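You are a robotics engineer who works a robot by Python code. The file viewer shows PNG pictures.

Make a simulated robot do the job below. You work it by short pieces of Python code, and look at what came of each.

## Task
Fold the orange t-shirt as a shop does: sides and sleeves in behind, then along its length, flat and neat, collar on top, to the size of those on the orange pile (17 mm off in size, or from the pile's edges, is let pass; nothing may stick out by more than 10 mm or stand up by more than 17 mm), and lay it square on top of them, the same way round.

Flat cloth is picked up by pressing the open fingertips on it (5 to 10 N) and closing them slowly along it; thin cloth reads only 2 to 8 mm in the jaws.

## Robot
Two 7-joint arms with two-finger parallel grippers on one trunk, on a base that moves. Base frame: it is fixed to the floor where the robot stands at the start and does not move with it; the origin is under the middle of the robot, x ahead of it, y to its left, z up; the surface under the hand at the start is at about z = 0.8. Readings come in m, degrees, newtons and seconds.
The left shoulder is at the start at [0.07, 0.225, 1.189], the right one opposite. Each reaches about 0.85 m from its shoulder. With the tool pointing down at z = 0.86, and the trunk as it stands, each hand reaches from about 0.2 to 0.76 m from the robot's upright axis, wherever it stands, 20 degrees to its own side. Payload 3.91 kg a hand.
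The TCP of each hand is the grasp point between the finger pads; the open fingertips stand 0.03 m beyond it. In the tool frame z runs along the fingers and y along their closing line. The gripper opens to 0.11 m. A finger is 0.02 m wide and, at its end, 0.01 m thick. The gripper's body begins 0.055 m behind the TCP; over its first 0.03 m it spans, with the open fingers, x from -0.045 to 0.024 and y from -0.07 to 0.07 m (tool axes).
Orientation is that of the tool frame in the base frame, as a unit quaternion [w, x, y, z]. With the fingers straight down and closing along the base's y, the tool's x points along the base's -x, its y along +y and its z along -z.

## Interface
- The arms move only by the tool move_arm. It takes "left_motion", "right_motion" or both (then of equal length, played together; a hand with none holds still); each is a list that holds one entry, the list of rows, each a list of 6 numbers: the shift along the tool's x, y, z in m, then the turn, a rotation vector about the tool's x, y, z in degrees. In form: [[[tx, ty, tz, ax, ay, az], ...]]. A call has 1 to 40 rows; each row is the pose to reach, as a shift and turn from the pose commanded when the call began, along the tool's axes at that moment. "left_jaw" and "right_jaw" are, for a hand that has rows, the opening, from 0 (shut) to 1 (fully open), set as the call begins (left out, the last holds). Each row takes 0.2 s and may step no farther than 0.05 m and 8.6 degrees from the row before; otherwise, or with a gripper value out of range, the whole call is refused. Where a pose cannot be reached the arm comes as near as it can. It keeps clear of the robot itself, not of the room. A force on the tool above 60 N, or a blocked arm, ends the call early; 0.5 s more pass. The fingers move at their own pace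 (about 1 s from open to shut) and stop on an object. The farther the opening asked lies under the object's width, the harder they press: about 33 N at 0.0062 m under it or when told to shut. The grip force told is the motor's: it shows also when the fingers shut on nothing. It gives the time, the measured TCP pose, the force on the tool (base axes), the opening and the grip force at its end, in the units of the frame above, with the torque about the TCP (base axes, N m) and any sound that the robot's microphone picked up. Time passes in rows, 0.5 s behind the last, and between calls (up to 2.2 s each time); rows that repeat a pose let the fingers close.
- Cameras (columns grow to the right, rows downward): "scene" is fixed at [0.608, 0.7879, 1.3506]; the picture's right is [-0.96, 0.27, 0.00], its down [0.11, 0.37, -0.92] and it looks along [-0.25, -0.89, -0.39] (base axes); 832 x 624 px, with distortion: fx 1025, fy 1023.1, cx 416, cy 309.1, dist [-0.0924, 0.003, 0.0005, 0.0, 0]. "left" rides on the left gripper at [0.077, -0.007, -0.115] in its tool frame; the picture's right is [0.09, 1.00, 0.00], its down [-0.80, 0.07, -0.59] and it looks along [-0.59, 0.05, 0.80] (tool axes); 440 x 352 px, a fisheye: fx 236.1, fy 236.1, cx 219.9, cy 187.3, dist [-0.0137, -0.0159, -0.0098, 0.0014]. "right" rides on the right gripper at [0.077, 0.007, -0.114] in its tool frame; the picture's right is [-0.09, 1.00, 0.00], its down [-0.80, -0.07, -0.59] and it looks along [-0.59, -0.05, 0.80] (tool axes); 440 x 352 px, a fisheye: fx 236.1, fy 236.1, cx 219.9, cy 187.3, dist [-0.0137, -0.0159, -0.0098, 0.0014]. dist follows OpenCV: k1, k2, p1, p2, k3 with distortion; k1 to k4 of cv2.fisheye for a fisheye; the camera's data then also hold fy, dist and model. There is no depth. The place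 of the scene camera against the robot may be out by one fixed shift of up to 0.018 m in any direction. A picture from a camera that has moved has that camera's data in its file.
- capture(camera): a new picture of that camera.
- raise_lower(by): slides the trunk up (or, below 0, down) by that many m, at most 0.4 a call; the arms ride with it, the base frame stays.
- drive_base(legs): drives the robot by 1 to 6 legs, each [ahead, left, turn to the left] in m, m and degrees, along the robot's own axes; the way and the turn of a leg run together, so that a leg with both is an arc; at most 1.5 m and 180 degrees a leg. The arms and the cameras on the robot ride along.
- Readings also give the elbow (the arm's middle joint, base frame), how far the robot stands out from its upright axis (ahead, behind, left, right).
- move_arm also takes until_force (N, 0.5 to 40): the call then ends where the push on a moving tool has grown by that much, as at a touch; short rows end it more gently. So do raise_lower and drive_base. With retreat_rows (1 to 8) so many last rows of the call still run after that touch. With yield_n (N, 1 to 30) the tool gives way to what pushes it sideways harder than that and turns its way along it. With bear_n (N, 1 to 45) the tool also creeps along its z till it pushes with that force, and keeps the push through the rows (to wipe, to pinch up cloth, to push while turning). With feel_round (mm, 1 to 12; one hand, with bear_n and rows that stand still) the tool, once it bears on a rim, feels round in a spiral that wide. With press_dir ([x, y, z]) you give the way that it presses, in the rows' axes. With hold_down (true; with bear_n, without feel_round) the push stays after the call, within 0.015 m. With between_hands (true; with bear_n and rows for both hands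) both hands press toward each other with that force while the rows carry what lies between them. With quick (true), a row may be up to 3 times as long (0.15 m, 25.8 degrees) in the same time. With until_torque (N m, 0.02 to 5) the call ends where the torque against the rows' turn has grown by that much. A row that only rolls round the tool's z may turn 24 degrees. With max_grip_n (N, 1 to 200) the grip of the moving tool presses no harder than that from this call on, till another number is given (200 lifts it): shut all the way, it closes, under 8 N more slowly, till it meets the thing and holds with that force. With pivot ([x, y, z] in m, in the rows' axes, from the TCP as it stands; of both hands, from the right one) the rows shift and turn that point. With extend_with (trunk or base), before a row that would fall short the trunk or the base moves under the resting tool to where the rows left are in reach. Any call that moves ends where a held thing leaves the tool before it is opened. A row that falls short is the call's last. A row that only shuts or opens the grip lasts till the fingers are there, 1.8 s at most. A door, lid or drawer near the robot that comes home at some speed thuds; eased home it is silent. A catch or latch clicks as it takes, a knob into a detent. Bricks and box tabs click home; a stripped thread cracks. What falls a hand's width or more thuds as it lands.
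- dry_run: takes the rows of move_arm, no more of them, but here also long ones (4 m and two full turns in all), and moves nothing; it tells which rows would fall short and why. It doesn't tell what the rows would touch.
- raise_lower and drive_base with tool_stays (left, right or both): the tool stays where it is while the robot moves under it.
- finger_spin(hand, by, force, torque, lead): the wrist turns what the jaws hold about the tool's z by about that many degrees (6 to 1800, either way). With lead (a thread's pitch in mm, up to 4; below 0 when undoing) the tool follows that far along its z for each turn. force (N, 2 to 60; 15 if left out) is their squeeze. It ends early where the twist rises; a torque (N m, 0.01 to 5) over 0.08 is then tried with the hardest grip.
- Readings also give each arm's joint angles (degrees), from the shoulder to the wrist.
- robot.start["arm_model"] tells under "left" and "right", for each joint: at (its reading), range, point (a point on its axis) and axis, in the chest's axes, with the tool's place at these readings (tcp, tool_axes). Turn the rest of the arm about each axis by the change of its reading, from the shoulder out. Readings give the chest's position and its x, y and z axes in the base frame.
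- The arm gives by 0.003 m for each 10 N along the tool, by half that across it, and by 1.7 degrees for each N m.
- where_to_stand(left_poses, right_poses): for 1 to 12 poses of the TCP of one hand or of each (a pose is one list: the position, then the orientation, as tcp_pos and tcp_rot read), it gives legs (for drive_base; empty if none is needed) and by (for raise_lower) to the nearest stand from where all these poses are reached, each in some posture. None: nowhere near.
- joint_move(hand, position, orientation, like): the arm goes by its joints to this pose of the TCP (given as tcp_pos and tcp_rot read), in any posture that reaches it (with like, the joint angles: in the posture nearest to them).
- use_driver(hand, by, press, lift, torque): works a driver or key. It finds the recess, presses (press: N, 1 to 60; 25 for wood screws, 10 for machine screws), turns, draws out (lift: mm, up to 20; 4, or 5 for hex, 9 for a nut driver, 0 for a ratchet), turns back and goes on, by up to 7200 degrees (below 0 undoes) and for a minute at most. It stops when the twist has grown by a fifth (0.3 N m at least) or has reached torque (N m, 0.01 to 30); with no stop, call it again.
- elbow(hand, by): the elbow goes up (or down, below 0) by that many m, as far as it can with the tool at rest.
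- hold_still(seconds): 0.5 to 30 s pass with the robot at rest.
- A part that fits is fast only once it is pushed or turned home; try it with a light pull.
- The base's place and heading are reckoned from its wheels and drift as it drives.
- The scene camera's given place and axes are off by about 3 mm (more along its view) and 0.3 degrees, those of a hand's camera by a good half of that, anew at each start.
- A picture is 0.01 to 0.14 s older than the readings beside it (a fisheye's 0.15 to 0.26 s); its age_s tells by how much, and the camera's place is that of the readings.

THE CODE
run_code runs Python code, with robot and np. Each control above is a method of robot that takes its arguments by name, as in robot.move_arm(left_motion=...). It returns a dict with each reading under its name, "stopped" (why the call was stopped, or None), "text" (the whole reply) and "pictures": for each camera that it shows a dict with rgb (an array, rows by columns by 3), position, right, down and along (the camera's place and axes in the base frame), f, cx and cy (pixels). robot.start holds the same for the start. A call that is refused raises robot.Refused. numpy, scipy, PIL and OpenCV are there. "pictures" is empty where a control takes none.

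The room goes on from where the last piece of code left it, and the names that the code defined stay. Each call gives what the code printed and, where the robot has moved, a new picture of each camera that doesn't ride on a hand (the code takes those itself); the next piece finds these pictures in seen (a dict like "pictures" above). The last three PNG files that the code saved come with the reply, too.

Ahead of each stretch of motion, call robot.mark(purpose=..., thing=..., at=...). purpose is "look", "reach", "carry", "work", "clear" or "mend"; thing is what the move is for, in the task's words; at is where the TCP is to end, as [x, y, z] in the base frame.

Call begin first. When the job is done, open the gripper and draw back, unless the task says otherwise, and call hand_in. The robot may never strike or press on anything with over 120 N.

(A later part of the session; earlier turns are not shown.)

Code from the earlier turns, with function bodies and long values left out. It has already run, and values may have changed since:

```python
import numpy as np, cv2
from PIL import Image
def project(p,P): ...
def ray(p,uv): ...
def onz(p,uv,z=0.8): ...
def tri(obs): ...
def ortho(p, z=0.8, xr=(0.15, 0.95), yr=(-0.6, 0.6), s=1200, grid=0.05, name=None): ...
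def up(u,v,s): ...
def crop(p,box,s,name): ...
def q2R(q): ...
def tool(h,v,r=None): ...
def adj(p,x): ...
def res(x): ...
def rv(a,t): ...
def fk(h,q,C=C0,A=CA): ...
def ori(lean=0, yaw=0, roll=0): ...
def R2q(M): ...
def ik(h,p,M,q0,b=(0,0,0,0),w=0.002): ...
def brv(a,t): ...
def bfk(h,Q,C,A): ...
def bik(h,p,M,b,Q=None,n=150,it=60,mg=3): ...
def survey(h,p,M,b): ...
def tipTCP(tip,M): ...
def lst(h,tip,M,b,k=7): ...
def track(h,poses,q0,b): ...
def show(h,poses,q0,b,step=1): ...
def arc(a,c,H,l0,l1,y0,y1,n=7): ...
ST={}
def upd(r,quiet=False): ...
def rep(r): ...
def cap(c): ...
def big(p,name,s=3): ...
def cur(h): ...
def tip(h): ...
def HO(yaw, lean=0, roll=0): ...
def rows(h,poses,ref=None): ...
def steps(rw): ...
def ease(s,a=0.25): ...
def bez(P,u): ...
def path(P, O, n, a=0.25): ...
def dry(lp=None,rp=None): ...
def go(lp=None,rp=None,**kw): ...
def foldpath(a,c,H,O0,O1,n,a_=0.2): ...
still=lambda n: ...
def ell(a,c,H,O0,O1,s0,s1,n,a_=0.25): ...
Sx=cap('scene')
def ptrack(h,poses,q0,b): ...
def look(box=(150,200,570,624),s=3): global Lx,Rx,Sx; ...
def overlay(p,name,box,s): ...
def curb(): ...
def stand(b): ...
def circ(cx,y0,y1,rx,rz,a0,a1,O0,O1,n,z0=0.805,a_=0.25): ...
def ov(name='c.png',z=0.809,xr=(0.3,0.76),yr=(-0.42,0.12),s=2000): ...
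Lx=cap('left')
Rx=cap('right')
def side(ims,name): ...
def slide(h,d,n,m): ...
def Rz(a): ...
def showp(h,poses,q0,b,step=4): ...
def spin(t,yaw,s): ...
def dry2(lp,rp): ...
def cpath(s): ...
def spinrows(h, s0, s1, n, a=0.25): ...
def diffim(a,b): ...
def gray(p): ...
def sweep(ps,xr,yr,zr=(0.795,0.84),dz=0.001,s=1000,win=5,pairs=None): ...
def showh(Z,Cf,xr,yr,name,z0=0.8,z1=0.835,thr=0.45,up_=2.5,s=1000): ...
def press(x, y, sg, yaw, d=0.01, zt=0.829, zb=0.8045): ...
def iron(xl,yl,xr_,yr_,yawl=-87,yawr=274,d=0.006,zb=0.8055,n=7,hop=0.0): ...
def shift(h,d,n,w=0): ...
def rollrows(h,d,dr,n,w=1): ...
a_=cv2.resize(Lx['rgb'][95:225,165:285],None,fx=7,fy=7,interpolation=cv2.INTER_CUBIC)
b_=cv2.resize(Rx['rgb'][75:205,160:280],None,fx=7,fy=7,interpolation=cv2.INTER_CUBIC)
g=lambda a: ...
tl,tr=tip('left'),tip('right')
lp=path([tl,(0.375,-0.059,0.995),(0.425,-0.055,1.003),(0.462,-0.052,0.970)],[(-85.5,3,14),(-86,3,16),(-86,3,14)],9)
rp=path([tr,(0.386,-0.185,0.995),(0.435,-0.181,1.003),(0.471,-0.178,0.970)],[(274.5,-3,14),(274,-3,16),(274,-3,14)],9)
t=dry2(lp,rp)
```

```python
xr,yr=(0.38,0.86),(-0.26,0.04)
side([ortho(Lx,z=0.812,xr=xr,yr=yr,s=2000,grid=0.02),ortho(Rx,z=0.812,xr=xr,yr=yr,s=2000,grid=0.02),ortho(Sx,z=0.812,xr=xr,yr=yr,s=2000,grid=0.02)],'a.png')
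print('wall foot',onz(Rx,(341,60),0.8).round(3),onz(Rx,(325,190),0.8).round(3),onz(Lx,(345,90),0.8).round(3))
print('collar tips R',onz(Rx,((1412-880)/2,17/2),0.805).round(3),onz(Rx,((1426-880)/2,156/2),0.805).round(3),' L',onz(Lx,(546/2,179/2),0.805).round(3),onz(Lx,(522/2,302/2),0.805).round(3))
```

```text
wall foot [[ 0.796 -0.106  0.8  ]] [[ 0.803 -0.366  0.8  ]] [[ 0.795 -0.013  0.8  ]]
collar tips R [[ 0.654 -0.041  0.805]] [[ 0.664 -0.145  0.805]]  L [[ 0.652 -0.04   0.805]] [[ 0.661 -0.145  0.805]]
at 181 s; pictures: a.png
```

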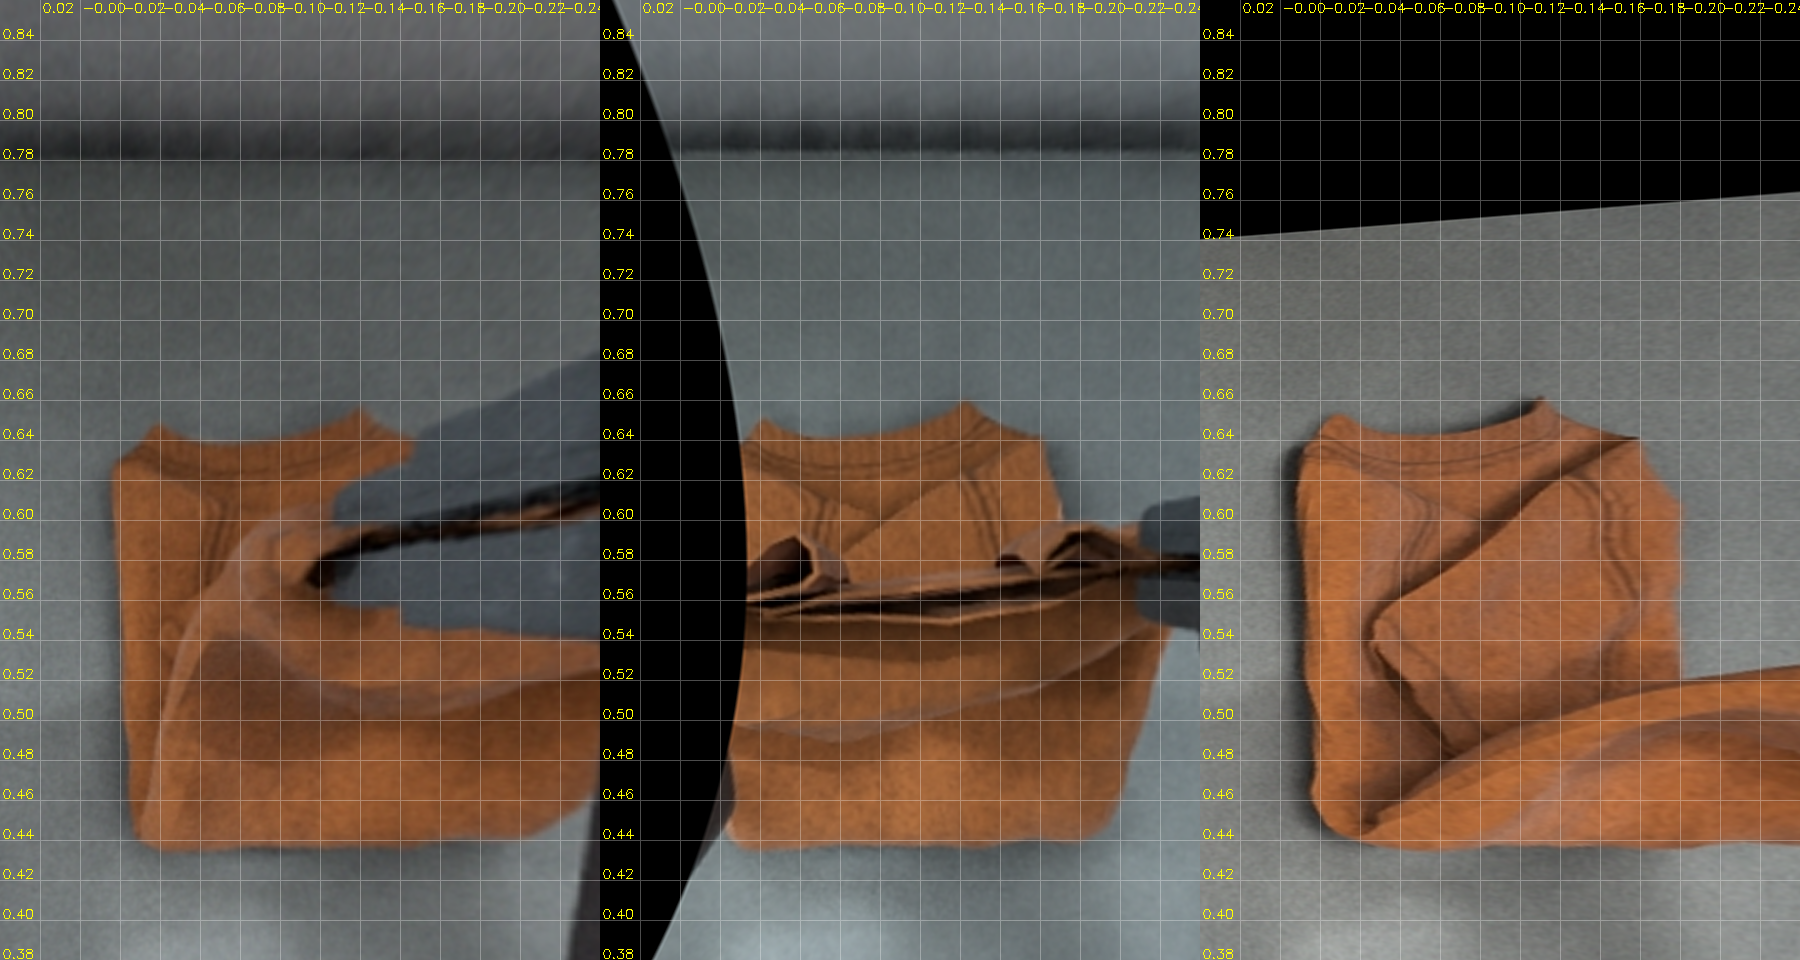

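```python
tl,tr=tip('left'),tip('right')
el=np.array([0.619,-0.042,0.831]);er=np.array([0.627,-0.168,0.831])
for ro in (-20,-12):
    lp=path([tl,(0.585,-0.046,0.945),(0.615,-0.043,0.885),el],[(-86,3,14),(-86,3,4),(-86,3,-8),(-86,3,ro)],12)
    rp=path([tr,(0.594,-0.172,0.945),(0.623,-0.169,0.885),er],[(274,-3,14),(274,-3,4),(274,-3,-8),(274,-3,ro)],12)
    print(ro,dry2(lp+[(el+[0.04,0,0.0],HO(-86,3,-5))],rp+[(er+[0.04,0,0.0],HO(274,-3,-5))]))
    showp('left',lp+[(el+[0.04,0,0.0],HO(-86,3,-5))],np.array(ST['left_joint angles']),curb(),4)
```

```text
-20 left hand would fall short: row 11, 12 (row 11: joint 3 at its end (1 is at the shoulder); short by 0.009 m and 2.0 degrees; another posture of the arm reaches the last pose; with extend_with the robot looks for a place from which the rows are in reach)
   l [0.537, -0.05, 0.968] [98, 12, -116, 104, -62, -11, 94] [0.46, 0.22, 1.38] 0.0
   l [0.584, -0.046, 0.927] [92, 8, -118, 82, -59, 5, 78] [0.47, 0.2, 1.35] 0.0
   l [0.615, -0.043, 0.858] [79, -9, -130, 37, -60, 35, 58] [0.45, 0.11, 1.28] 0.0
   l [0.659, -0.042, 0.831] [76, -12, -139, 31, -49, 35, 65] [0.45, 0.09, 1.27] 0.0
   l [0.659, -0.042, 0.831] [76, -12, -139, 31, -49, 35, 65] [0.45, 0.09, 1.27] 0.0
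-12 every row is in reach
   l [0.537, -0.05, 0.968] [98, 12, -116, 104, -62, -11, 94] [0.46, 0.22, 1.38] 0.0
   l [0.584, -0.046, 0.927] [92, 9, -118, 82, -58, 4, 78] [0.47, 0.2, 1.35] 0.0
   l [0.615, -0.043, 0.858] [81, -4, -126, 48, -58, 25, 62] [0.46, 0.13, 1.29] 0.0
   l [0.659, -0.042, 0.831] [74, -13, -135, 27, -53, 32, 59] [0.44, 0.09, 1.26] 0.0
   l [0.659, -0.042, 0.831] [74, -13, -135, 27, -53, 32, 59] [0.44, 0.09, 1.26] 0.0
at 181 s; pictures: scene
```

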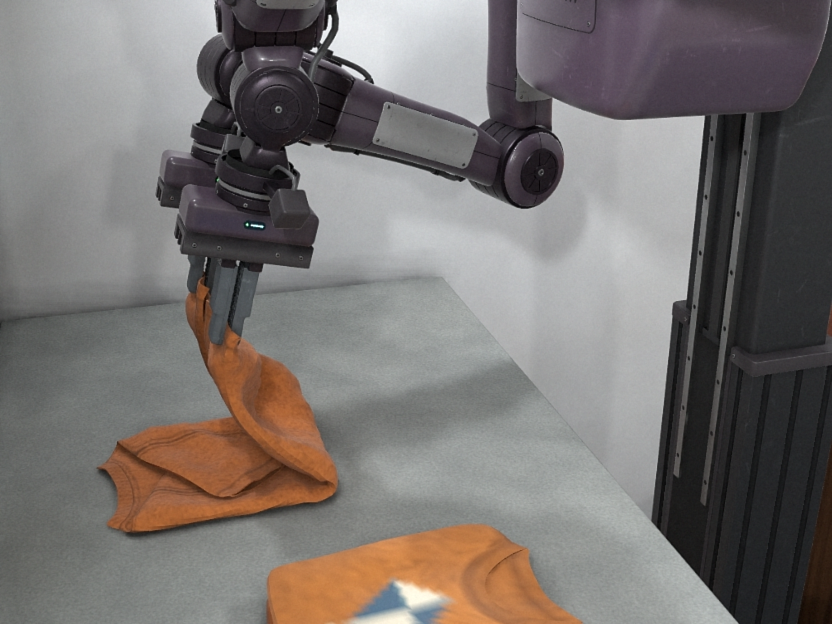

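```python
el=np.array([0.619,-0.042,0.834]);er=np.array([0.627,-0.168,0.834])
lp=path([tl,(0.585,-0.046,0.945),(0.615,-0.043,0.885),el],[(-86,3,14),(-86,3,4),(-86,3,-8),(-86,3,-13)],13)
rp=path([tr,(0.594,-0.172,0.945),(0.623,-0.169,0.885),er],[(274,-3,14),(274,-3,4),(274,-3,-8),(274,-3,-13)],13)
go(lp,rp)
look(box=(40,330,400,560),s=4)
xr,yr=(0.40,0.72),(-0.26,0.04)
side([ortho(Lx,z=0.82,xr=xr,yr=yr,s=2000,grid=0.02),ortho(Rx,z=0.82,xr=xr,yr=yr,s=2000,grid=0.02),ortho(Sx,z=0.815,xr=xr,yr=yr,s=2000,grid=0.02)],'c.png')
```

```text
t 184.7 stopped None base [0.0951, -0.0506, 0.2] chest [0.1029, -0.052, 1.3478] out [0.63, 0.26, 0.29, 0.29]
  l tip [0.6199, -0.0429, 0.835] z [-0.22, -0.06, -0.97] x [-0.07, 1.0, -0.05] F [-0.5, 0.6, 0.4] gap 0.0035 grip 32.6 q [75.9, -11.0, -130.9, 32.9, -60.0, 34.1, 57.4] el [0.446, 0.101, 1.264]
  r tip [0.6264, -0.168, 0.8346] z [-0.23, 0.03, -0.97] x [-0.07, 1.0, 0.05] F [-0.3, -1.3, 0.1] gap 0.004 grip 26.5 q [26.8, -7.7, -7.6, 59.3, 5.5, -99.1, 90.7] el [0.318, -0.234, 1.092]
  extra {"left joints allow a turn about the tool's z of": [240.0, -70.0], "right joints allow a turn about the tool's z of": [100.0, -100.0], 'stops so far': 1}
at 185 s; pictures: scene, a.png, b.png, c.png
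```

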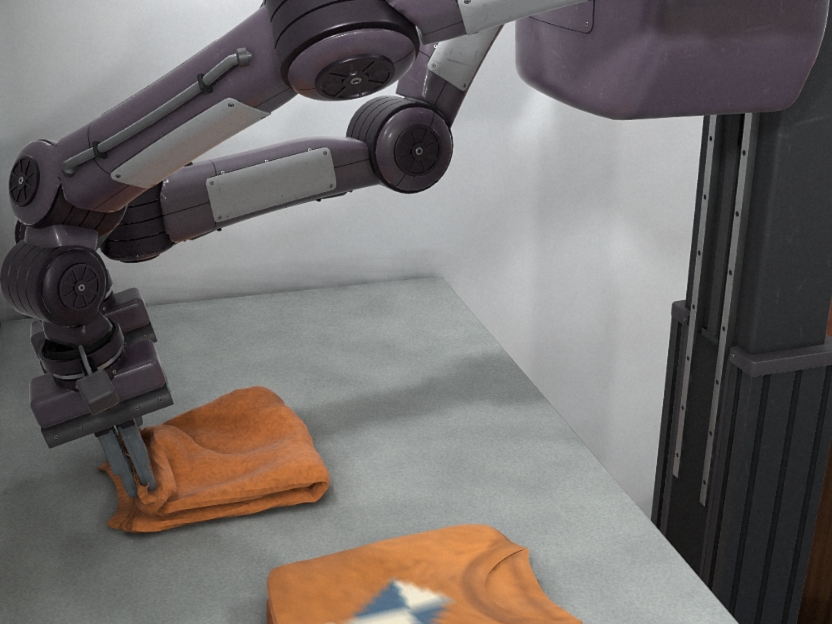

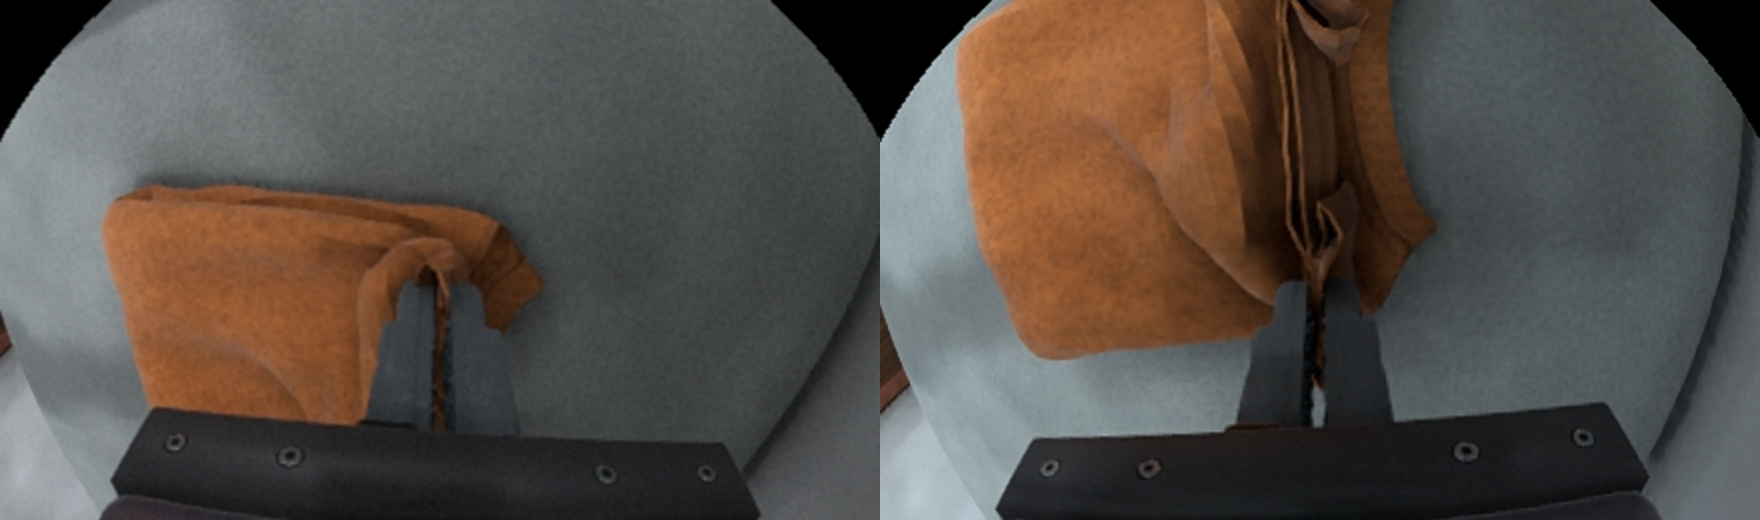

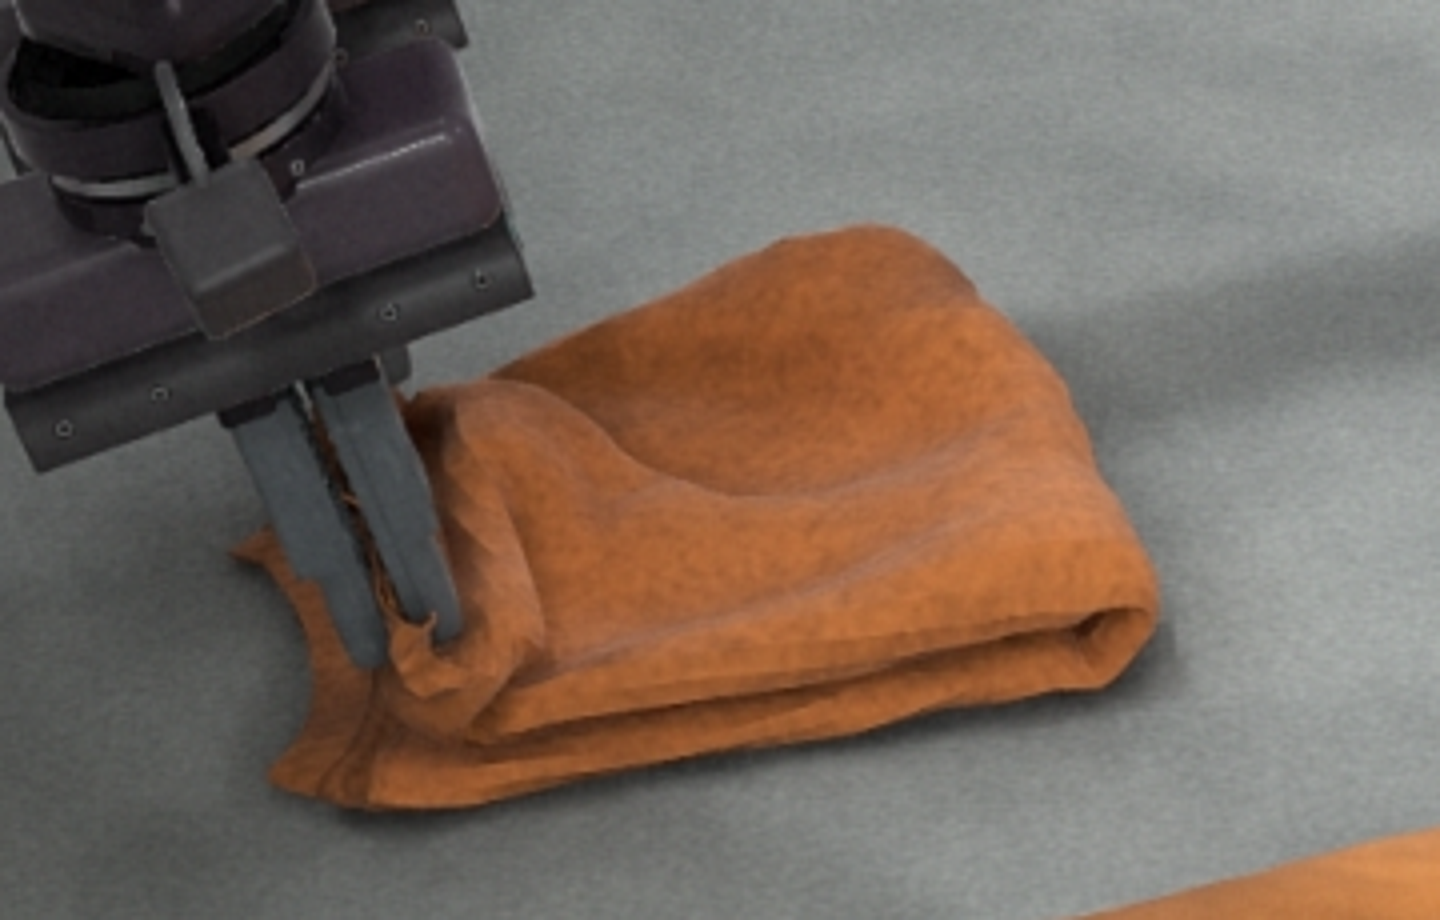

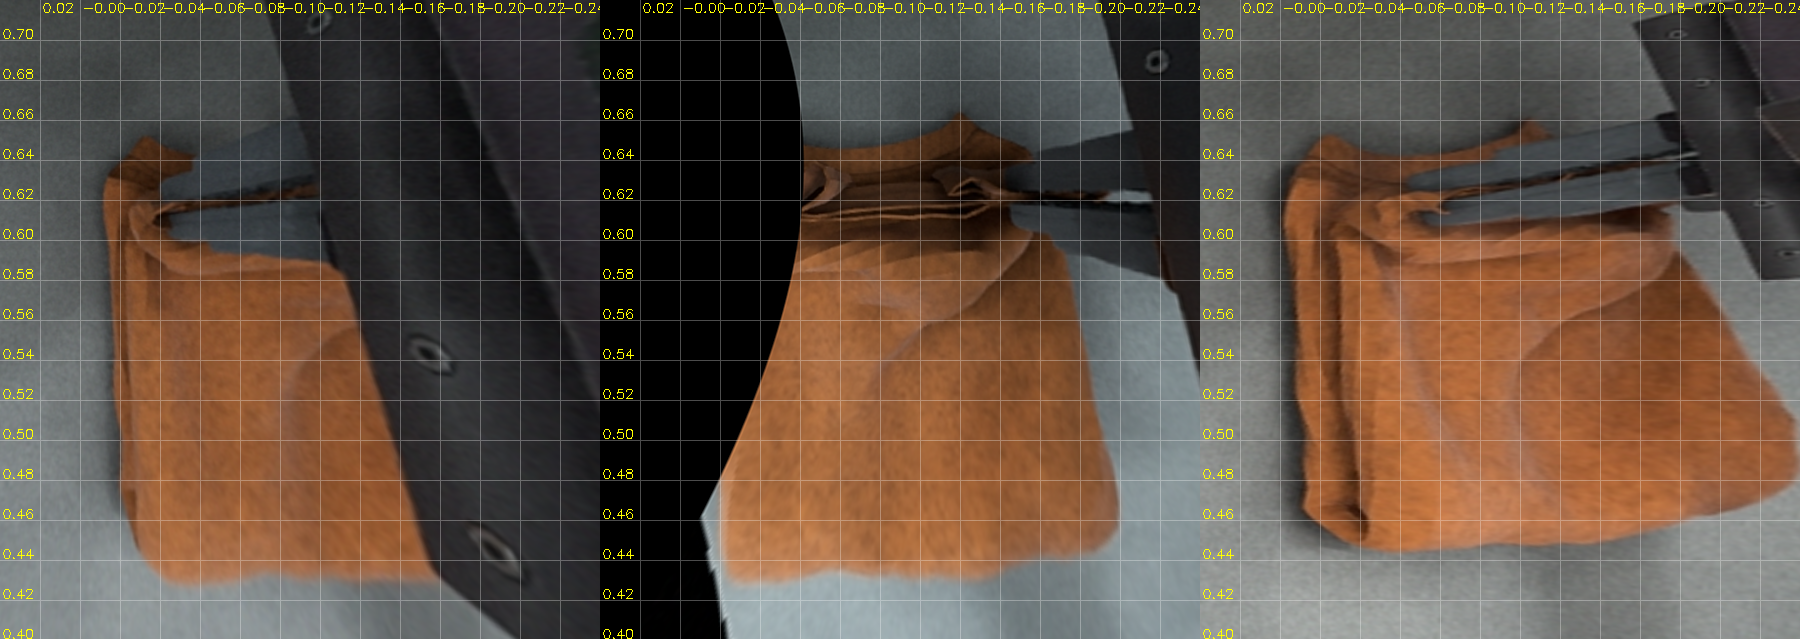

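```python
robot.mark(purpose='clear',thing='orange t-shirt (let the hem go)',at=[0.645,-0.041,0.868])
tl,tr=tip('left'),tip('right')
def rel(h,d,ro,yaw,ln,n=7,w=2):
    t=tip(h);return [(t,cur(h)[1])]*w+path([t,t+np.array(d)],[(yaw,ln,-13),(yaw,ln,ro)],n-w)
go(rel('left',(0.022,0.0015,0.003),-9,-86,3),rel('right',(0.022,0.0015,0.003),-9,274,-3),left_jaw=0.42,right_jaw=0.42)
look(box=(20,330,380,560),s=4)
```

```text
t 188.0 stopped None base [0.0951, -0.0506, 0.2] chest [0.1033, -0.052, 1.3478] out [0.64, 0.26, 0.29, 0.29]
  l tip [0.6412, -0.0419, 0.8377] z [-0.16, -0.06, -0.98] x [-0.07, 1.0, -0.05] F [-1.0, -0.2, 1.8] gap 0.0464 grip 0.1 q [75.9, -11.7, -131.4, 30.6, -58.5, 33.0, 57.3] el [0.446, 0.098, 1.264]
  r tip [0.6489, -0.1677, 0.8379] z [-0.16, 0.04, -0.99] x [-0.07, 1.0, 0.06] F [-2.3, -1.1, -1.4] gap 0.0462 grip 0.0 q [28.2, -7.8, -7.2, 58.2, 5.6, -95.5, 90.1] el [0.325, -0.234, 1.096]
  extra {"left joints allow a turn about the tool's z of": [240.0, -70.0], "right joints allow a turn about the tool's z of": [100.0, -350.0], 'stops so far': 1}
at 188 s; pictures: scene, a.png, b.png
```

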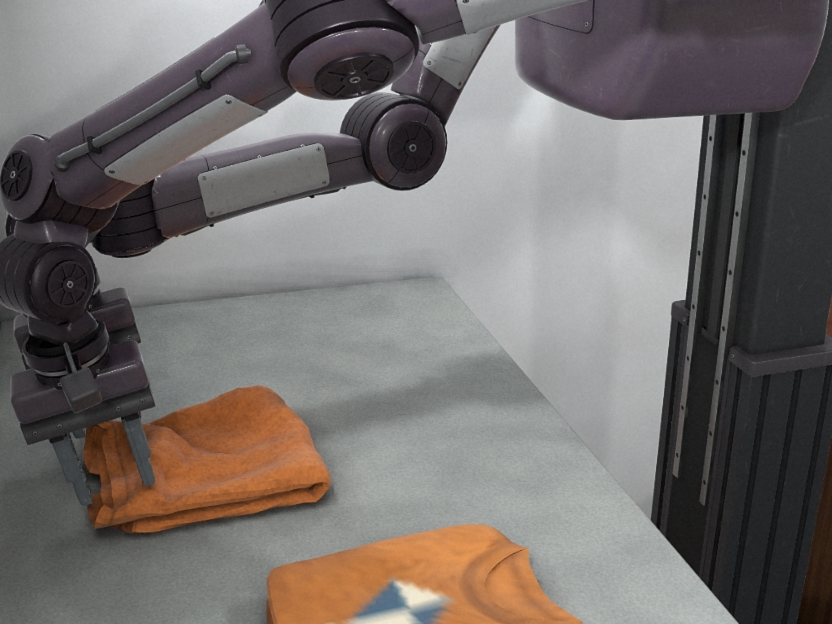

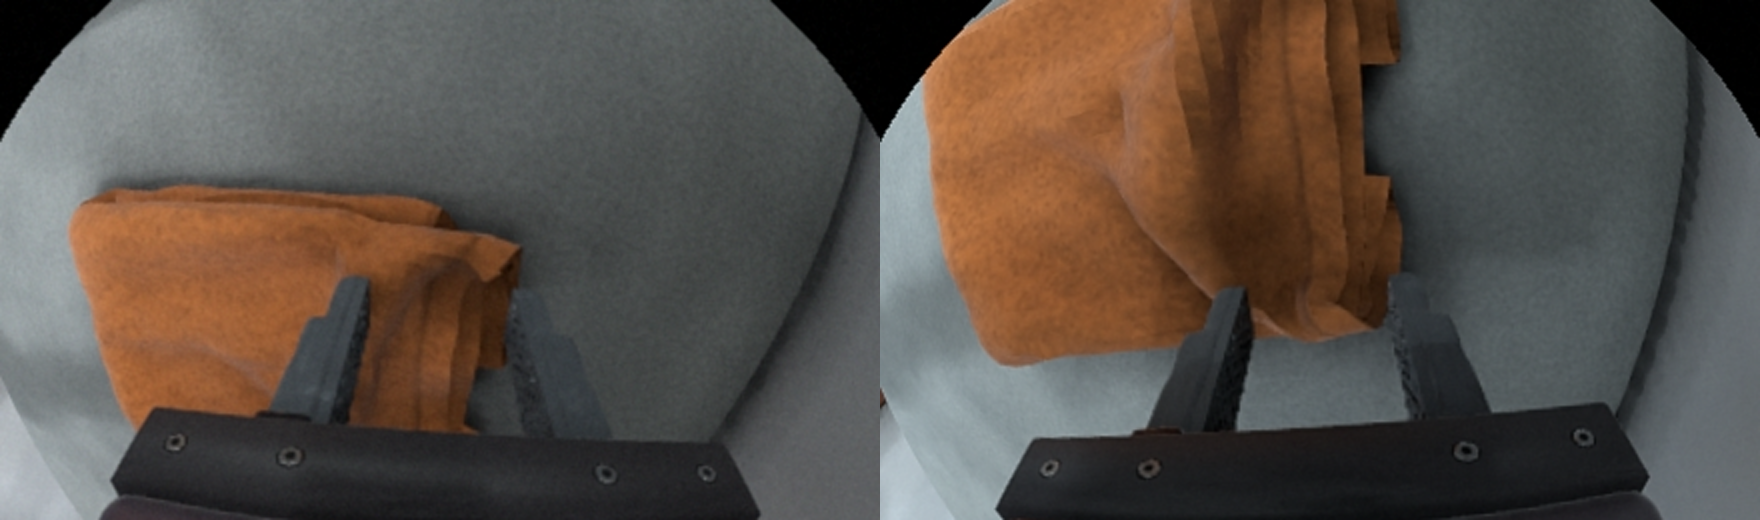

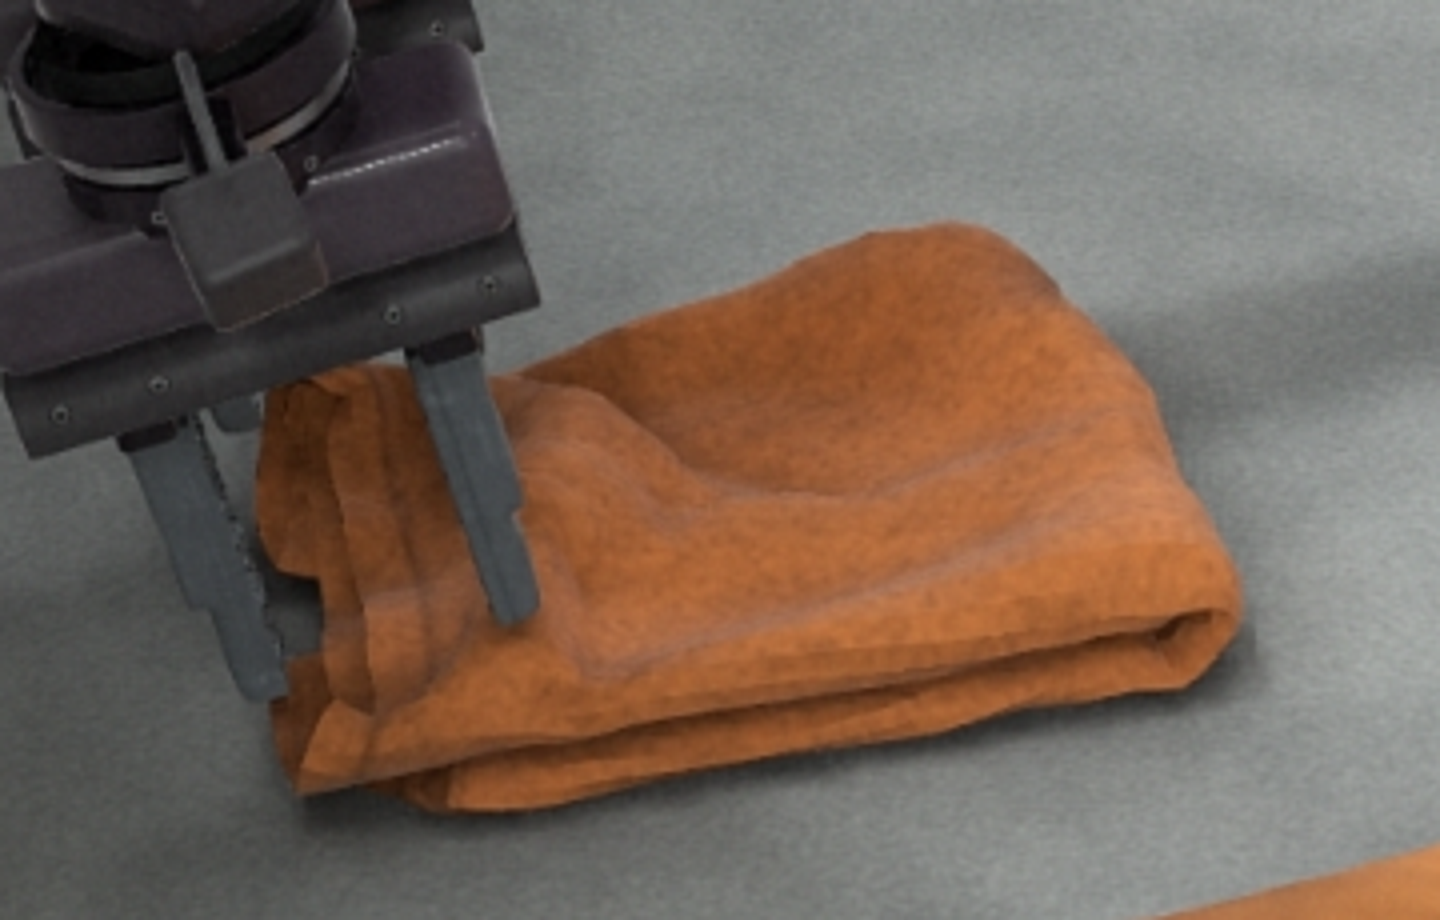

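```python
qR=np.array(ST['right_joint angles']);qL=np.array(ST['left_joint angles'])
for b1 in [(0.095,-0.05,0,0.158),(0.03,-0.05,0,0.158)]:
  print('== stand',b1)
  for h,y,yaw,ln,q in(('right',-0.18,274,-3,qR),('left',-0.055,-86,3,qL)):
    P=[((0.58,y,0.89),HO(yaw,ln,5)),((0.50,y,0.89),HO(yaw,ln,25)),((0.45,y,0.86),HO(yaw,ln,40)),((0.455,y,0.825),HO(yaw,ln,45)),((0.44,y,0.81),HO(yaw,ln,45)),((0.44,y,0.81),HO(yaw,ln,52)),((0.48,y,0.93),HO(yaw,ln,35)),((0.56,y,1.03),HO(yaw,ln,22)),((0.56,y,1.10),HO(yaw,ln,25))]
    q=showp(h,P,q,b1,1)
```

```text
== stand (0.095, -0.05, 0, 0.158)
   r [0.58, -0.18, 0.89] [5, -2, -12, 96, 7, -97, 91] [0.21, -0.26, 1.05] 0.0
   r [0.5, -0.18, 0.89] [-21, 12, -22, 121, 13, -72, 99] [0.08, -0.34, 1.07] 0.0
   r [0.45, -0.18, 0.86] [-33, 24, -33, 121, 29, -41, 100] [0.03, -0.4, 1.11] 0.0
   r [0.455, -0.18, 0.825] [-32, 23, -34, 112, 28, -29, 103] [0.03, -0.39, 1.1] 0.0
   r [0.44, -0.18, 0.81] [-33, 23, -35, 110, 29, -26, 104] [0.02, -0.39, 1.11] 0.0
   r [0.44, -0.18, 0.81] [-34, 23, -36, 106, 32, -15, 104] [0.02, -0.39, 1.11] 0.0
   r [0.48, -0.18, 0.93] [-25, 23, -32, 130, 30, -62, 95] [0.06, -0.39, 1.09] 0.0
   r [0.56, -0.18, 1.03] [3, 10, -24, 124, 24, -103, 90] [0.2, -0.33, 1.05] 0.0
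   r [0.56, -0.18, 1.1] [9, 7, -21, 130, 14, -112, 97] [0.23, -0.31, 1.06] 0.0
   r [0.56, -0.18, 1.1] [9, 7, -21, 130, 14, -112, 97] [0.23, -0.31, 1.06] 0.0
   l [0.58, -0.055, 0.89] [83, 9, -113, 79, -60, -6, 74] [0.46, 0.2, 1.3] 0.0
   l [0.5, -0.055, 0.89] [80, 8, -118, 104, -64, -40, 99] [0.46, 0.2, 1.29] 0.0
   l [0.45, -0.055, 0.86] [71, -6, -129, 101, -81, -61, 129] [0.44, 0.12, 1.24] 0.0
   l [0.455, -0.055, 0.825] [65, -10, -135, 92, -77, -67, 129] [0.43, 0.1, 1.21] 0.0
   l [0.44, -0.055, 0.81] [62, -11, -136, 89, -77, -68, 130] [0.42, 0.1, 1.2] 0.0
   l [0.44, -0.055, 0.81] [50, -3, -126, 84, -80, -88, 122] [0.39, 0.13, 1.15] 0.0
   l [0.48, -0.055, 0.93] [23, 17, -61, 111, -80, -92, 59] [0.29, 0.24, 1.08] 0.0
   l [0.56, -0.055, 1.03] [7, -18, -17, 109, -64, -111, -8] [0.23, 0.07, 1.07] 0.0
   l [0.56, -0.055, 1.1] [20, 2, -40, 119, 0, -111, -44] [0.29, 0.17, 1.07] 0.0048
   l [0.56, -0.055, 1.1] [20, 2, -40, 119, 0, -111, -44] [0.29, 0.17, 1.07] 0.0048
== stand (0.03, -0.05, 0, 0.158)
   r [0.58, -0.18, 0.89] [17, -5, -9, 82, 6, -94, 90] [0.21, -0.25, 1.07] 0.0
   r [0.5, -0.18, 0.89] [-10, 4, -17, 111, 10, -74, 94] [0.06, -0.3, 1.05] 0.0
   r [0.45, -0.18, 0.86] [-27, 12, -23, 115, 18, -45, 96] [-0.02, -0.34, 1.08] 0.0
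   r [0.455, -0.18, 0.825] [-27, 12, -24, 107, 17, -33, 98] [-0.02, -0.34, 1.08] 0.0
   r [0.44, -0.18, 0.81] [-28, 12, -24, 105, 17, -29, 98] [-0.02, -0.34, 1.08] 0.0
   r [0.44, -0.18, 0.81] [-30, 12, -25, 103, 20, -18, 99] [-0.03, -0.34, 1.08] 0.0
   r [0.48, -0.18, 0.93] [-18, 11, -23, 122, 19, -66, 93] [0.03, -0.33, 1.06] 0.0
   r [0.56, -0.18, 1.03] [11, 2, -17, 112, 15, -100, 89] [0.18, -0.29, 1.06] 0.0
   r [0.56, -0.18, 1.1] [17, 3, -18, 117, 15, -109, 91] [0.21, -0.29, 1.07] 0.0
   r [0.56, -0.18, 1.1] [17, 3, -18, 117, 15, -109, 91] [0.21, -0.29, 1.07] 0.0
   l [0.58, -0.055, 0.89] [83, 2, -115, 61, -59, 2, 66] [0.4, 0.17, 1.3] 0.0
   l [0.5, -0.055, 0.89] [83, 9, -118, 95, -57, -34, 87] [0.4, 0.2, 1.3] 0.0
   l [0.45, -0.055, 0.86] [73, 3, -124, 98, -62, -61, 102] [0.39, 0.17, 1.25] 0.0
   l [0.455, -0.055, 0.825] [69, 0, -131, 90, -53, -65, 100] [0.38, 0.15, 1.23] 0.0
   l [0.44, -0.055, 0.81] [67, -2, -132, 89, -52, -67, 100] [0.37, 0.14, 1.22] 0.0
   l [0.44, -0.055, 0.81] [62, -3, -133, 85, -54, -76, 102] [0.36, 0.14, 1.2] 0.0
   l [0.48, -0.055, 0.93] [78, 11, -111, 104, -71, -51, 97] [0.39, 0.21, 1.28] 0.0
   l [0.56, -0.055, 1.03] [90, 15, -97, 93, -75, -21, 81] [0.4, 0.23, 1.35] 0.0
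   l [0.56, -0.055, 1.1] [99, 15, -95, 97, -80, -16, 86] [0.39, 0.23, 1.39] 0.0
   l [0.56, -0.055, 1.1] [99, 15, -95, 97, -80, -16, 86] [0.39, 0.23, 1.39] 0.0
at 188 s; pictures: none, as the robot has not moved
```

```python
robot.mark(purpose='reach',thing='orange t-shirt (fold end)',at=[0.47,-0.055,0.92])
tl,tr=tip('left'),tip('right')
lp=path([tl,tl+[0.012,0,0.035],(0.635,-0.044,0.895),(0.60,-0.046,0.90)],[(-86,3,-9),(-86,3,-4),(-86,3,8)],7)
rp=path([tr,tr+[0.012,0,0.035],(0.643,-0.17,0.895),(0.608,-0.172,0.90)],[(274,-3,-9),(274,-3,-4),(274,-3,8)],7)
t=dry2(lp,rp);print(t);assert t.startswith('every')
go(lp,rp)
L1=cap('left');R1=cap('right')
r=upd(robot.drive_base(legs=[[-0.072,0,0]]))
look(box=(20,330,380,560),s=4)
xr,yr=(0.42,0.69),(-0.24,0.02)
Z,Cf,_,_=sweep([Lx,L1,Rx,R1,Sx],xr,yr,zr=(0.798,0.875),pairs=[(0,1),(2,3),(0,2),(1,3),(0,4)])
side([showh(Z,Cf,xr,yr,None,thr=0.3,z1=0.865),ortho(R1,z=0.825,xr=xr,yr=yr,s=2500,grid=0.02),ortho(Rx,z=0.825,xr=xr,yr=yr,s=2500,grid=0.02)],'c.png')
```

```text
every row is in reach
t 190.6 stopped None base [0.0951, -0.0506, 0.2] chest [0.1024, -0.0518, 1.3474] out [0.56, 0.26, 0.33, 0.28]
  l tip [0.599, -0.0464, 0.8997] z [0.14, -0.05, -0.99] x [-0.07, 1.0, -0.06] F [0.1, -1.4, -0.3] gap 0.0464 grip 0.0 q [89.0, 8.7, -119.2, 82.3, -55.9, -4.7, 78.6] el [0.466, 0.202, 1.332]
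  r tip [0.6083, -0.1721, 0.9005] z [0.13, 0.06, -0.99] x [-0.07, 1.0, 0.05] F [0.0, 0.7, -1.0] gap 0.0462 grip 0.0 q [8.1, -2.9, -13.2, 95.3, 8.3, -95.5, 91.3] el [0.228, -0.257, 1.054]
  extra {"left joints allow a turn about the tool's z of": [270.0, -110.0], "right joints allow a turn about the tool's z of": [130.0, -100.0], 'stops so far': 1}
t 192.2 stopped None base [0.0249, -0.0493, 0.1] chest [0.0368, -0.0602, 1.3482] out [0.56, 0.26, 0.33, 0.29]
  l tip [0.5268, -0.0466, 0.9021] z [0.15, -0.05, -0.99] x [-0.07, 1.0, -0.06] F [1.0, -1.5, 0.1] gap 0.0464 grip 0.0 q [89.5, 10.4, -119.1, 85.0, -55.7, -5.9, 79.3] el [0.394, 0.211, 1.335]
  r tip [0.5347, -0.172, 0.9023] z [0.13, 0.06, -0.99] x [-0.07, 1.0, 0.05] F [0.0, 1.6, -0.9] gap 0.0462 grip 0.1 q [7.3, -2.2, -15.0, 97.0, 8.7, -95.9, 92.4] el [0.153, -0.259, 1.053]
  extra {'stops so far': 1}
at 192 s; pictures: scene, a.png, b.png, c.png
```

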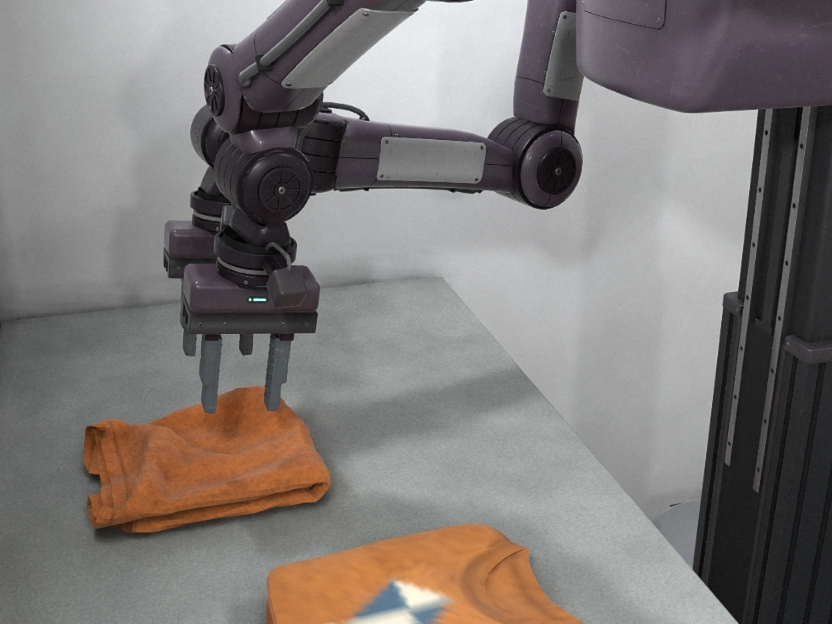

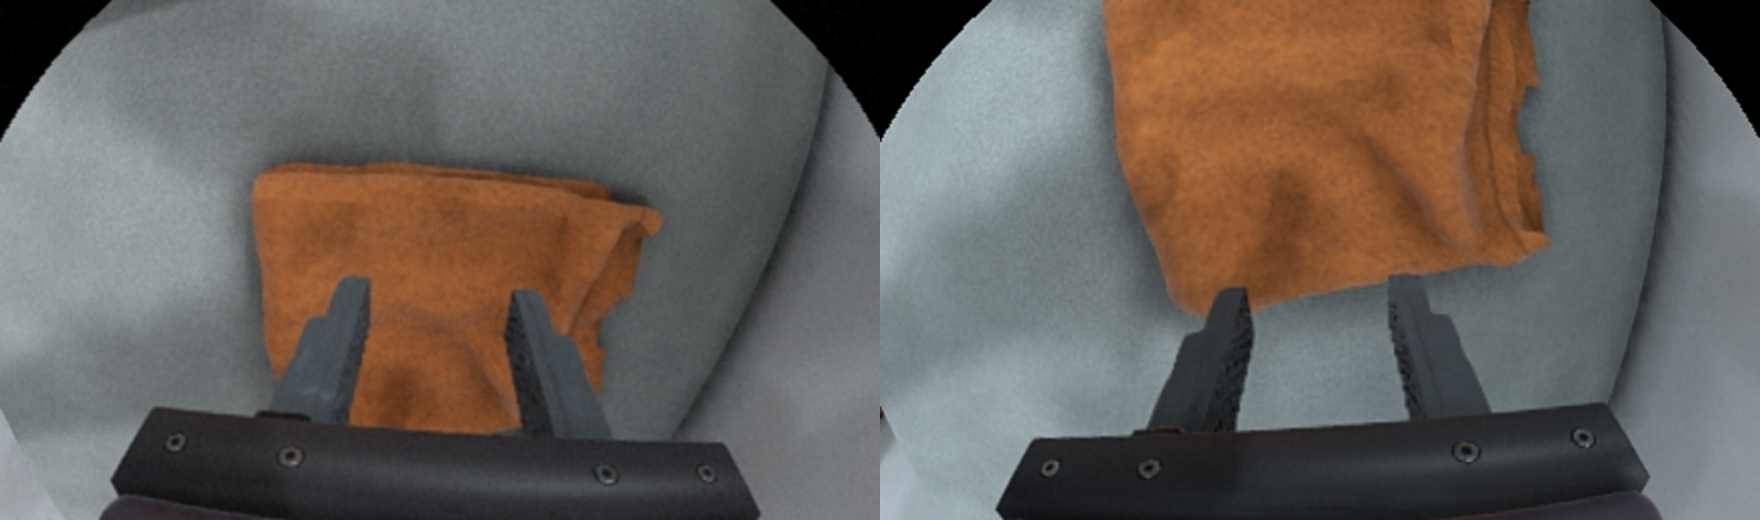

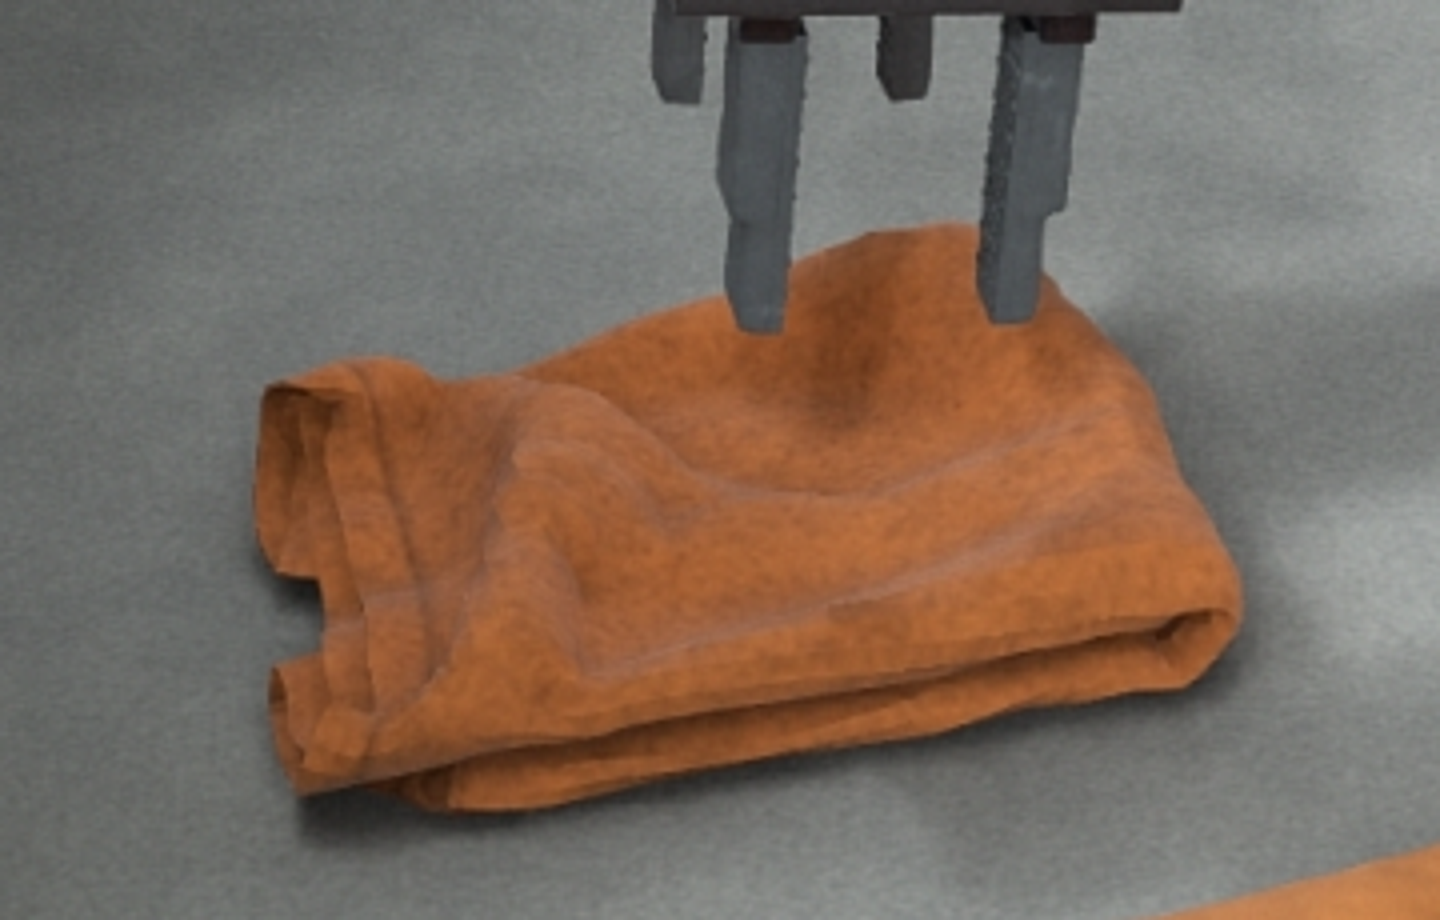

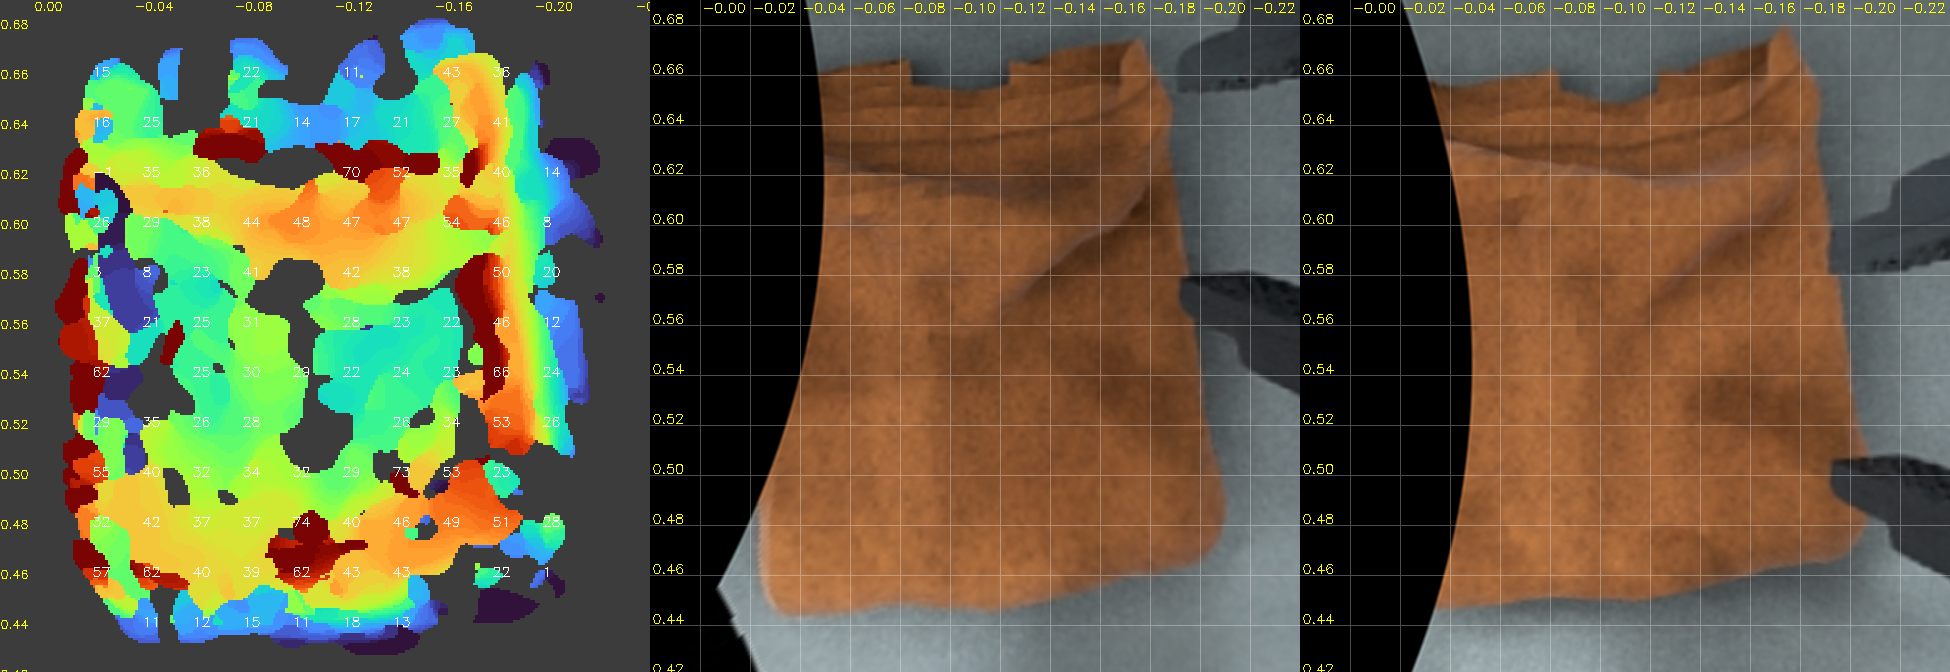

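```python
gl=np.array([0.4695,-0.050,0.8283]);gr=np.array([0.490,-0.177,0.8322])
robot.mark(purpose='reach',thing='orange t-shirt (fold end)',at=[0.447,-0.05,0.848])
tl,tr=tip('left'),tip('right')
def appr(t,g,yaw,ln,n=16):
    return path([t,g+[0.0,0,0.075],g+[-0.035,-0.002,0.045],g+[-0.03,-0.002,-0.003],g+[-0.012,-0.001,0],g],[(yaw,ln*0.75,8),(yaw,ln,40),(yaw,ln,50),(yaw,ln,50),(yaw,ln,50)],n,a=0.2)
lp=appr(tl,gl,-86,4);rp=appr(tr,gr,274,-4)
# clearance of the lower finger's outer edge to the table
print([round(float((t+M[:,1]*(-0.035))[2]),4) for t,M in lp][-8:],[np.round(t,3).tolist() for t,M in lp][-8:])
dry(lp,rp)
showp('left',lp,np.array(ST['left_joint angles']),curb(),5);showp('right',rp,np.array(ST['right_joint angles']),curb(),5)
```

```text
[0.8209, 0.8129, 0.807, 0.8034, 0.8018, 0.8015, 0.8016, 0.8016] [[0.448, -0.051, 0.846], [0.45, -0.051, 0.839], [0.453, -0.051, 0.833], [0.457, -0.051, 0.83], [0.462, -0.051, 0.829], [0.466, -0.05, 0.828], [0.469, -0.05, 0.828], [0.47, -0.05, 0.828]]
steps L (np.float64(0.021), np.float64(7.1))
steps R (np.float64(0.018), np.float64(7.1))
every row is in reach
   l [0.523, -0.047, 0.902] [89, 9, -119, 83, -55, -6, 79] [0.4, 0.2, 1.33] 0.0
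   l [0.459, -0.051, 0.876] [81, 1, -128, 100, -59, -53, 105] [0.39, 0.16, 1.29] 0.0
   l [0.453, -0.051, 0.833] [71, -5, -135, 90, -59, -67, 111] [0.37, 0.13, 1.24] 0.0
   l [0.47, -0.05, 0.828] [72, -6, -138, 87, -54, -65, 109] [0.37, 0.12, 1.24] 0.0
   l [0.47, -0.05, 0.828] [72, -6, -138, 87, -54, -65, 109] [0.37, 0.12, 1.24] 0.0
   r [0.532, -0.172, 0.903] [6, -2, -14, 96, 8, -94, 91] [0.15, -0.26, 1.05] 0.0
   r [0.478, -0.177, 0.879] [-21, 8, -20, 114, 13, -52, 95] [0.0, -0.32, 1.06] 0.0
   r [0.474, -0.178, 0.837] [-25, 9, -21, 106, 14, -29, 97] [-0.02, -0.32, 1.07] 0.0
   r [0.49, -0.177, 0.832] [-23, 8, -21, 102, 14, -28, 98] [-0.0, -0.32, 1.07] 0.0
   r [0.49, -0.177, 0.832] [-23, 8, -21, 102, 14, -28, 98] [-0.0, -0.32, 1.07] 0.0
at 192 s; pictures: scene
```

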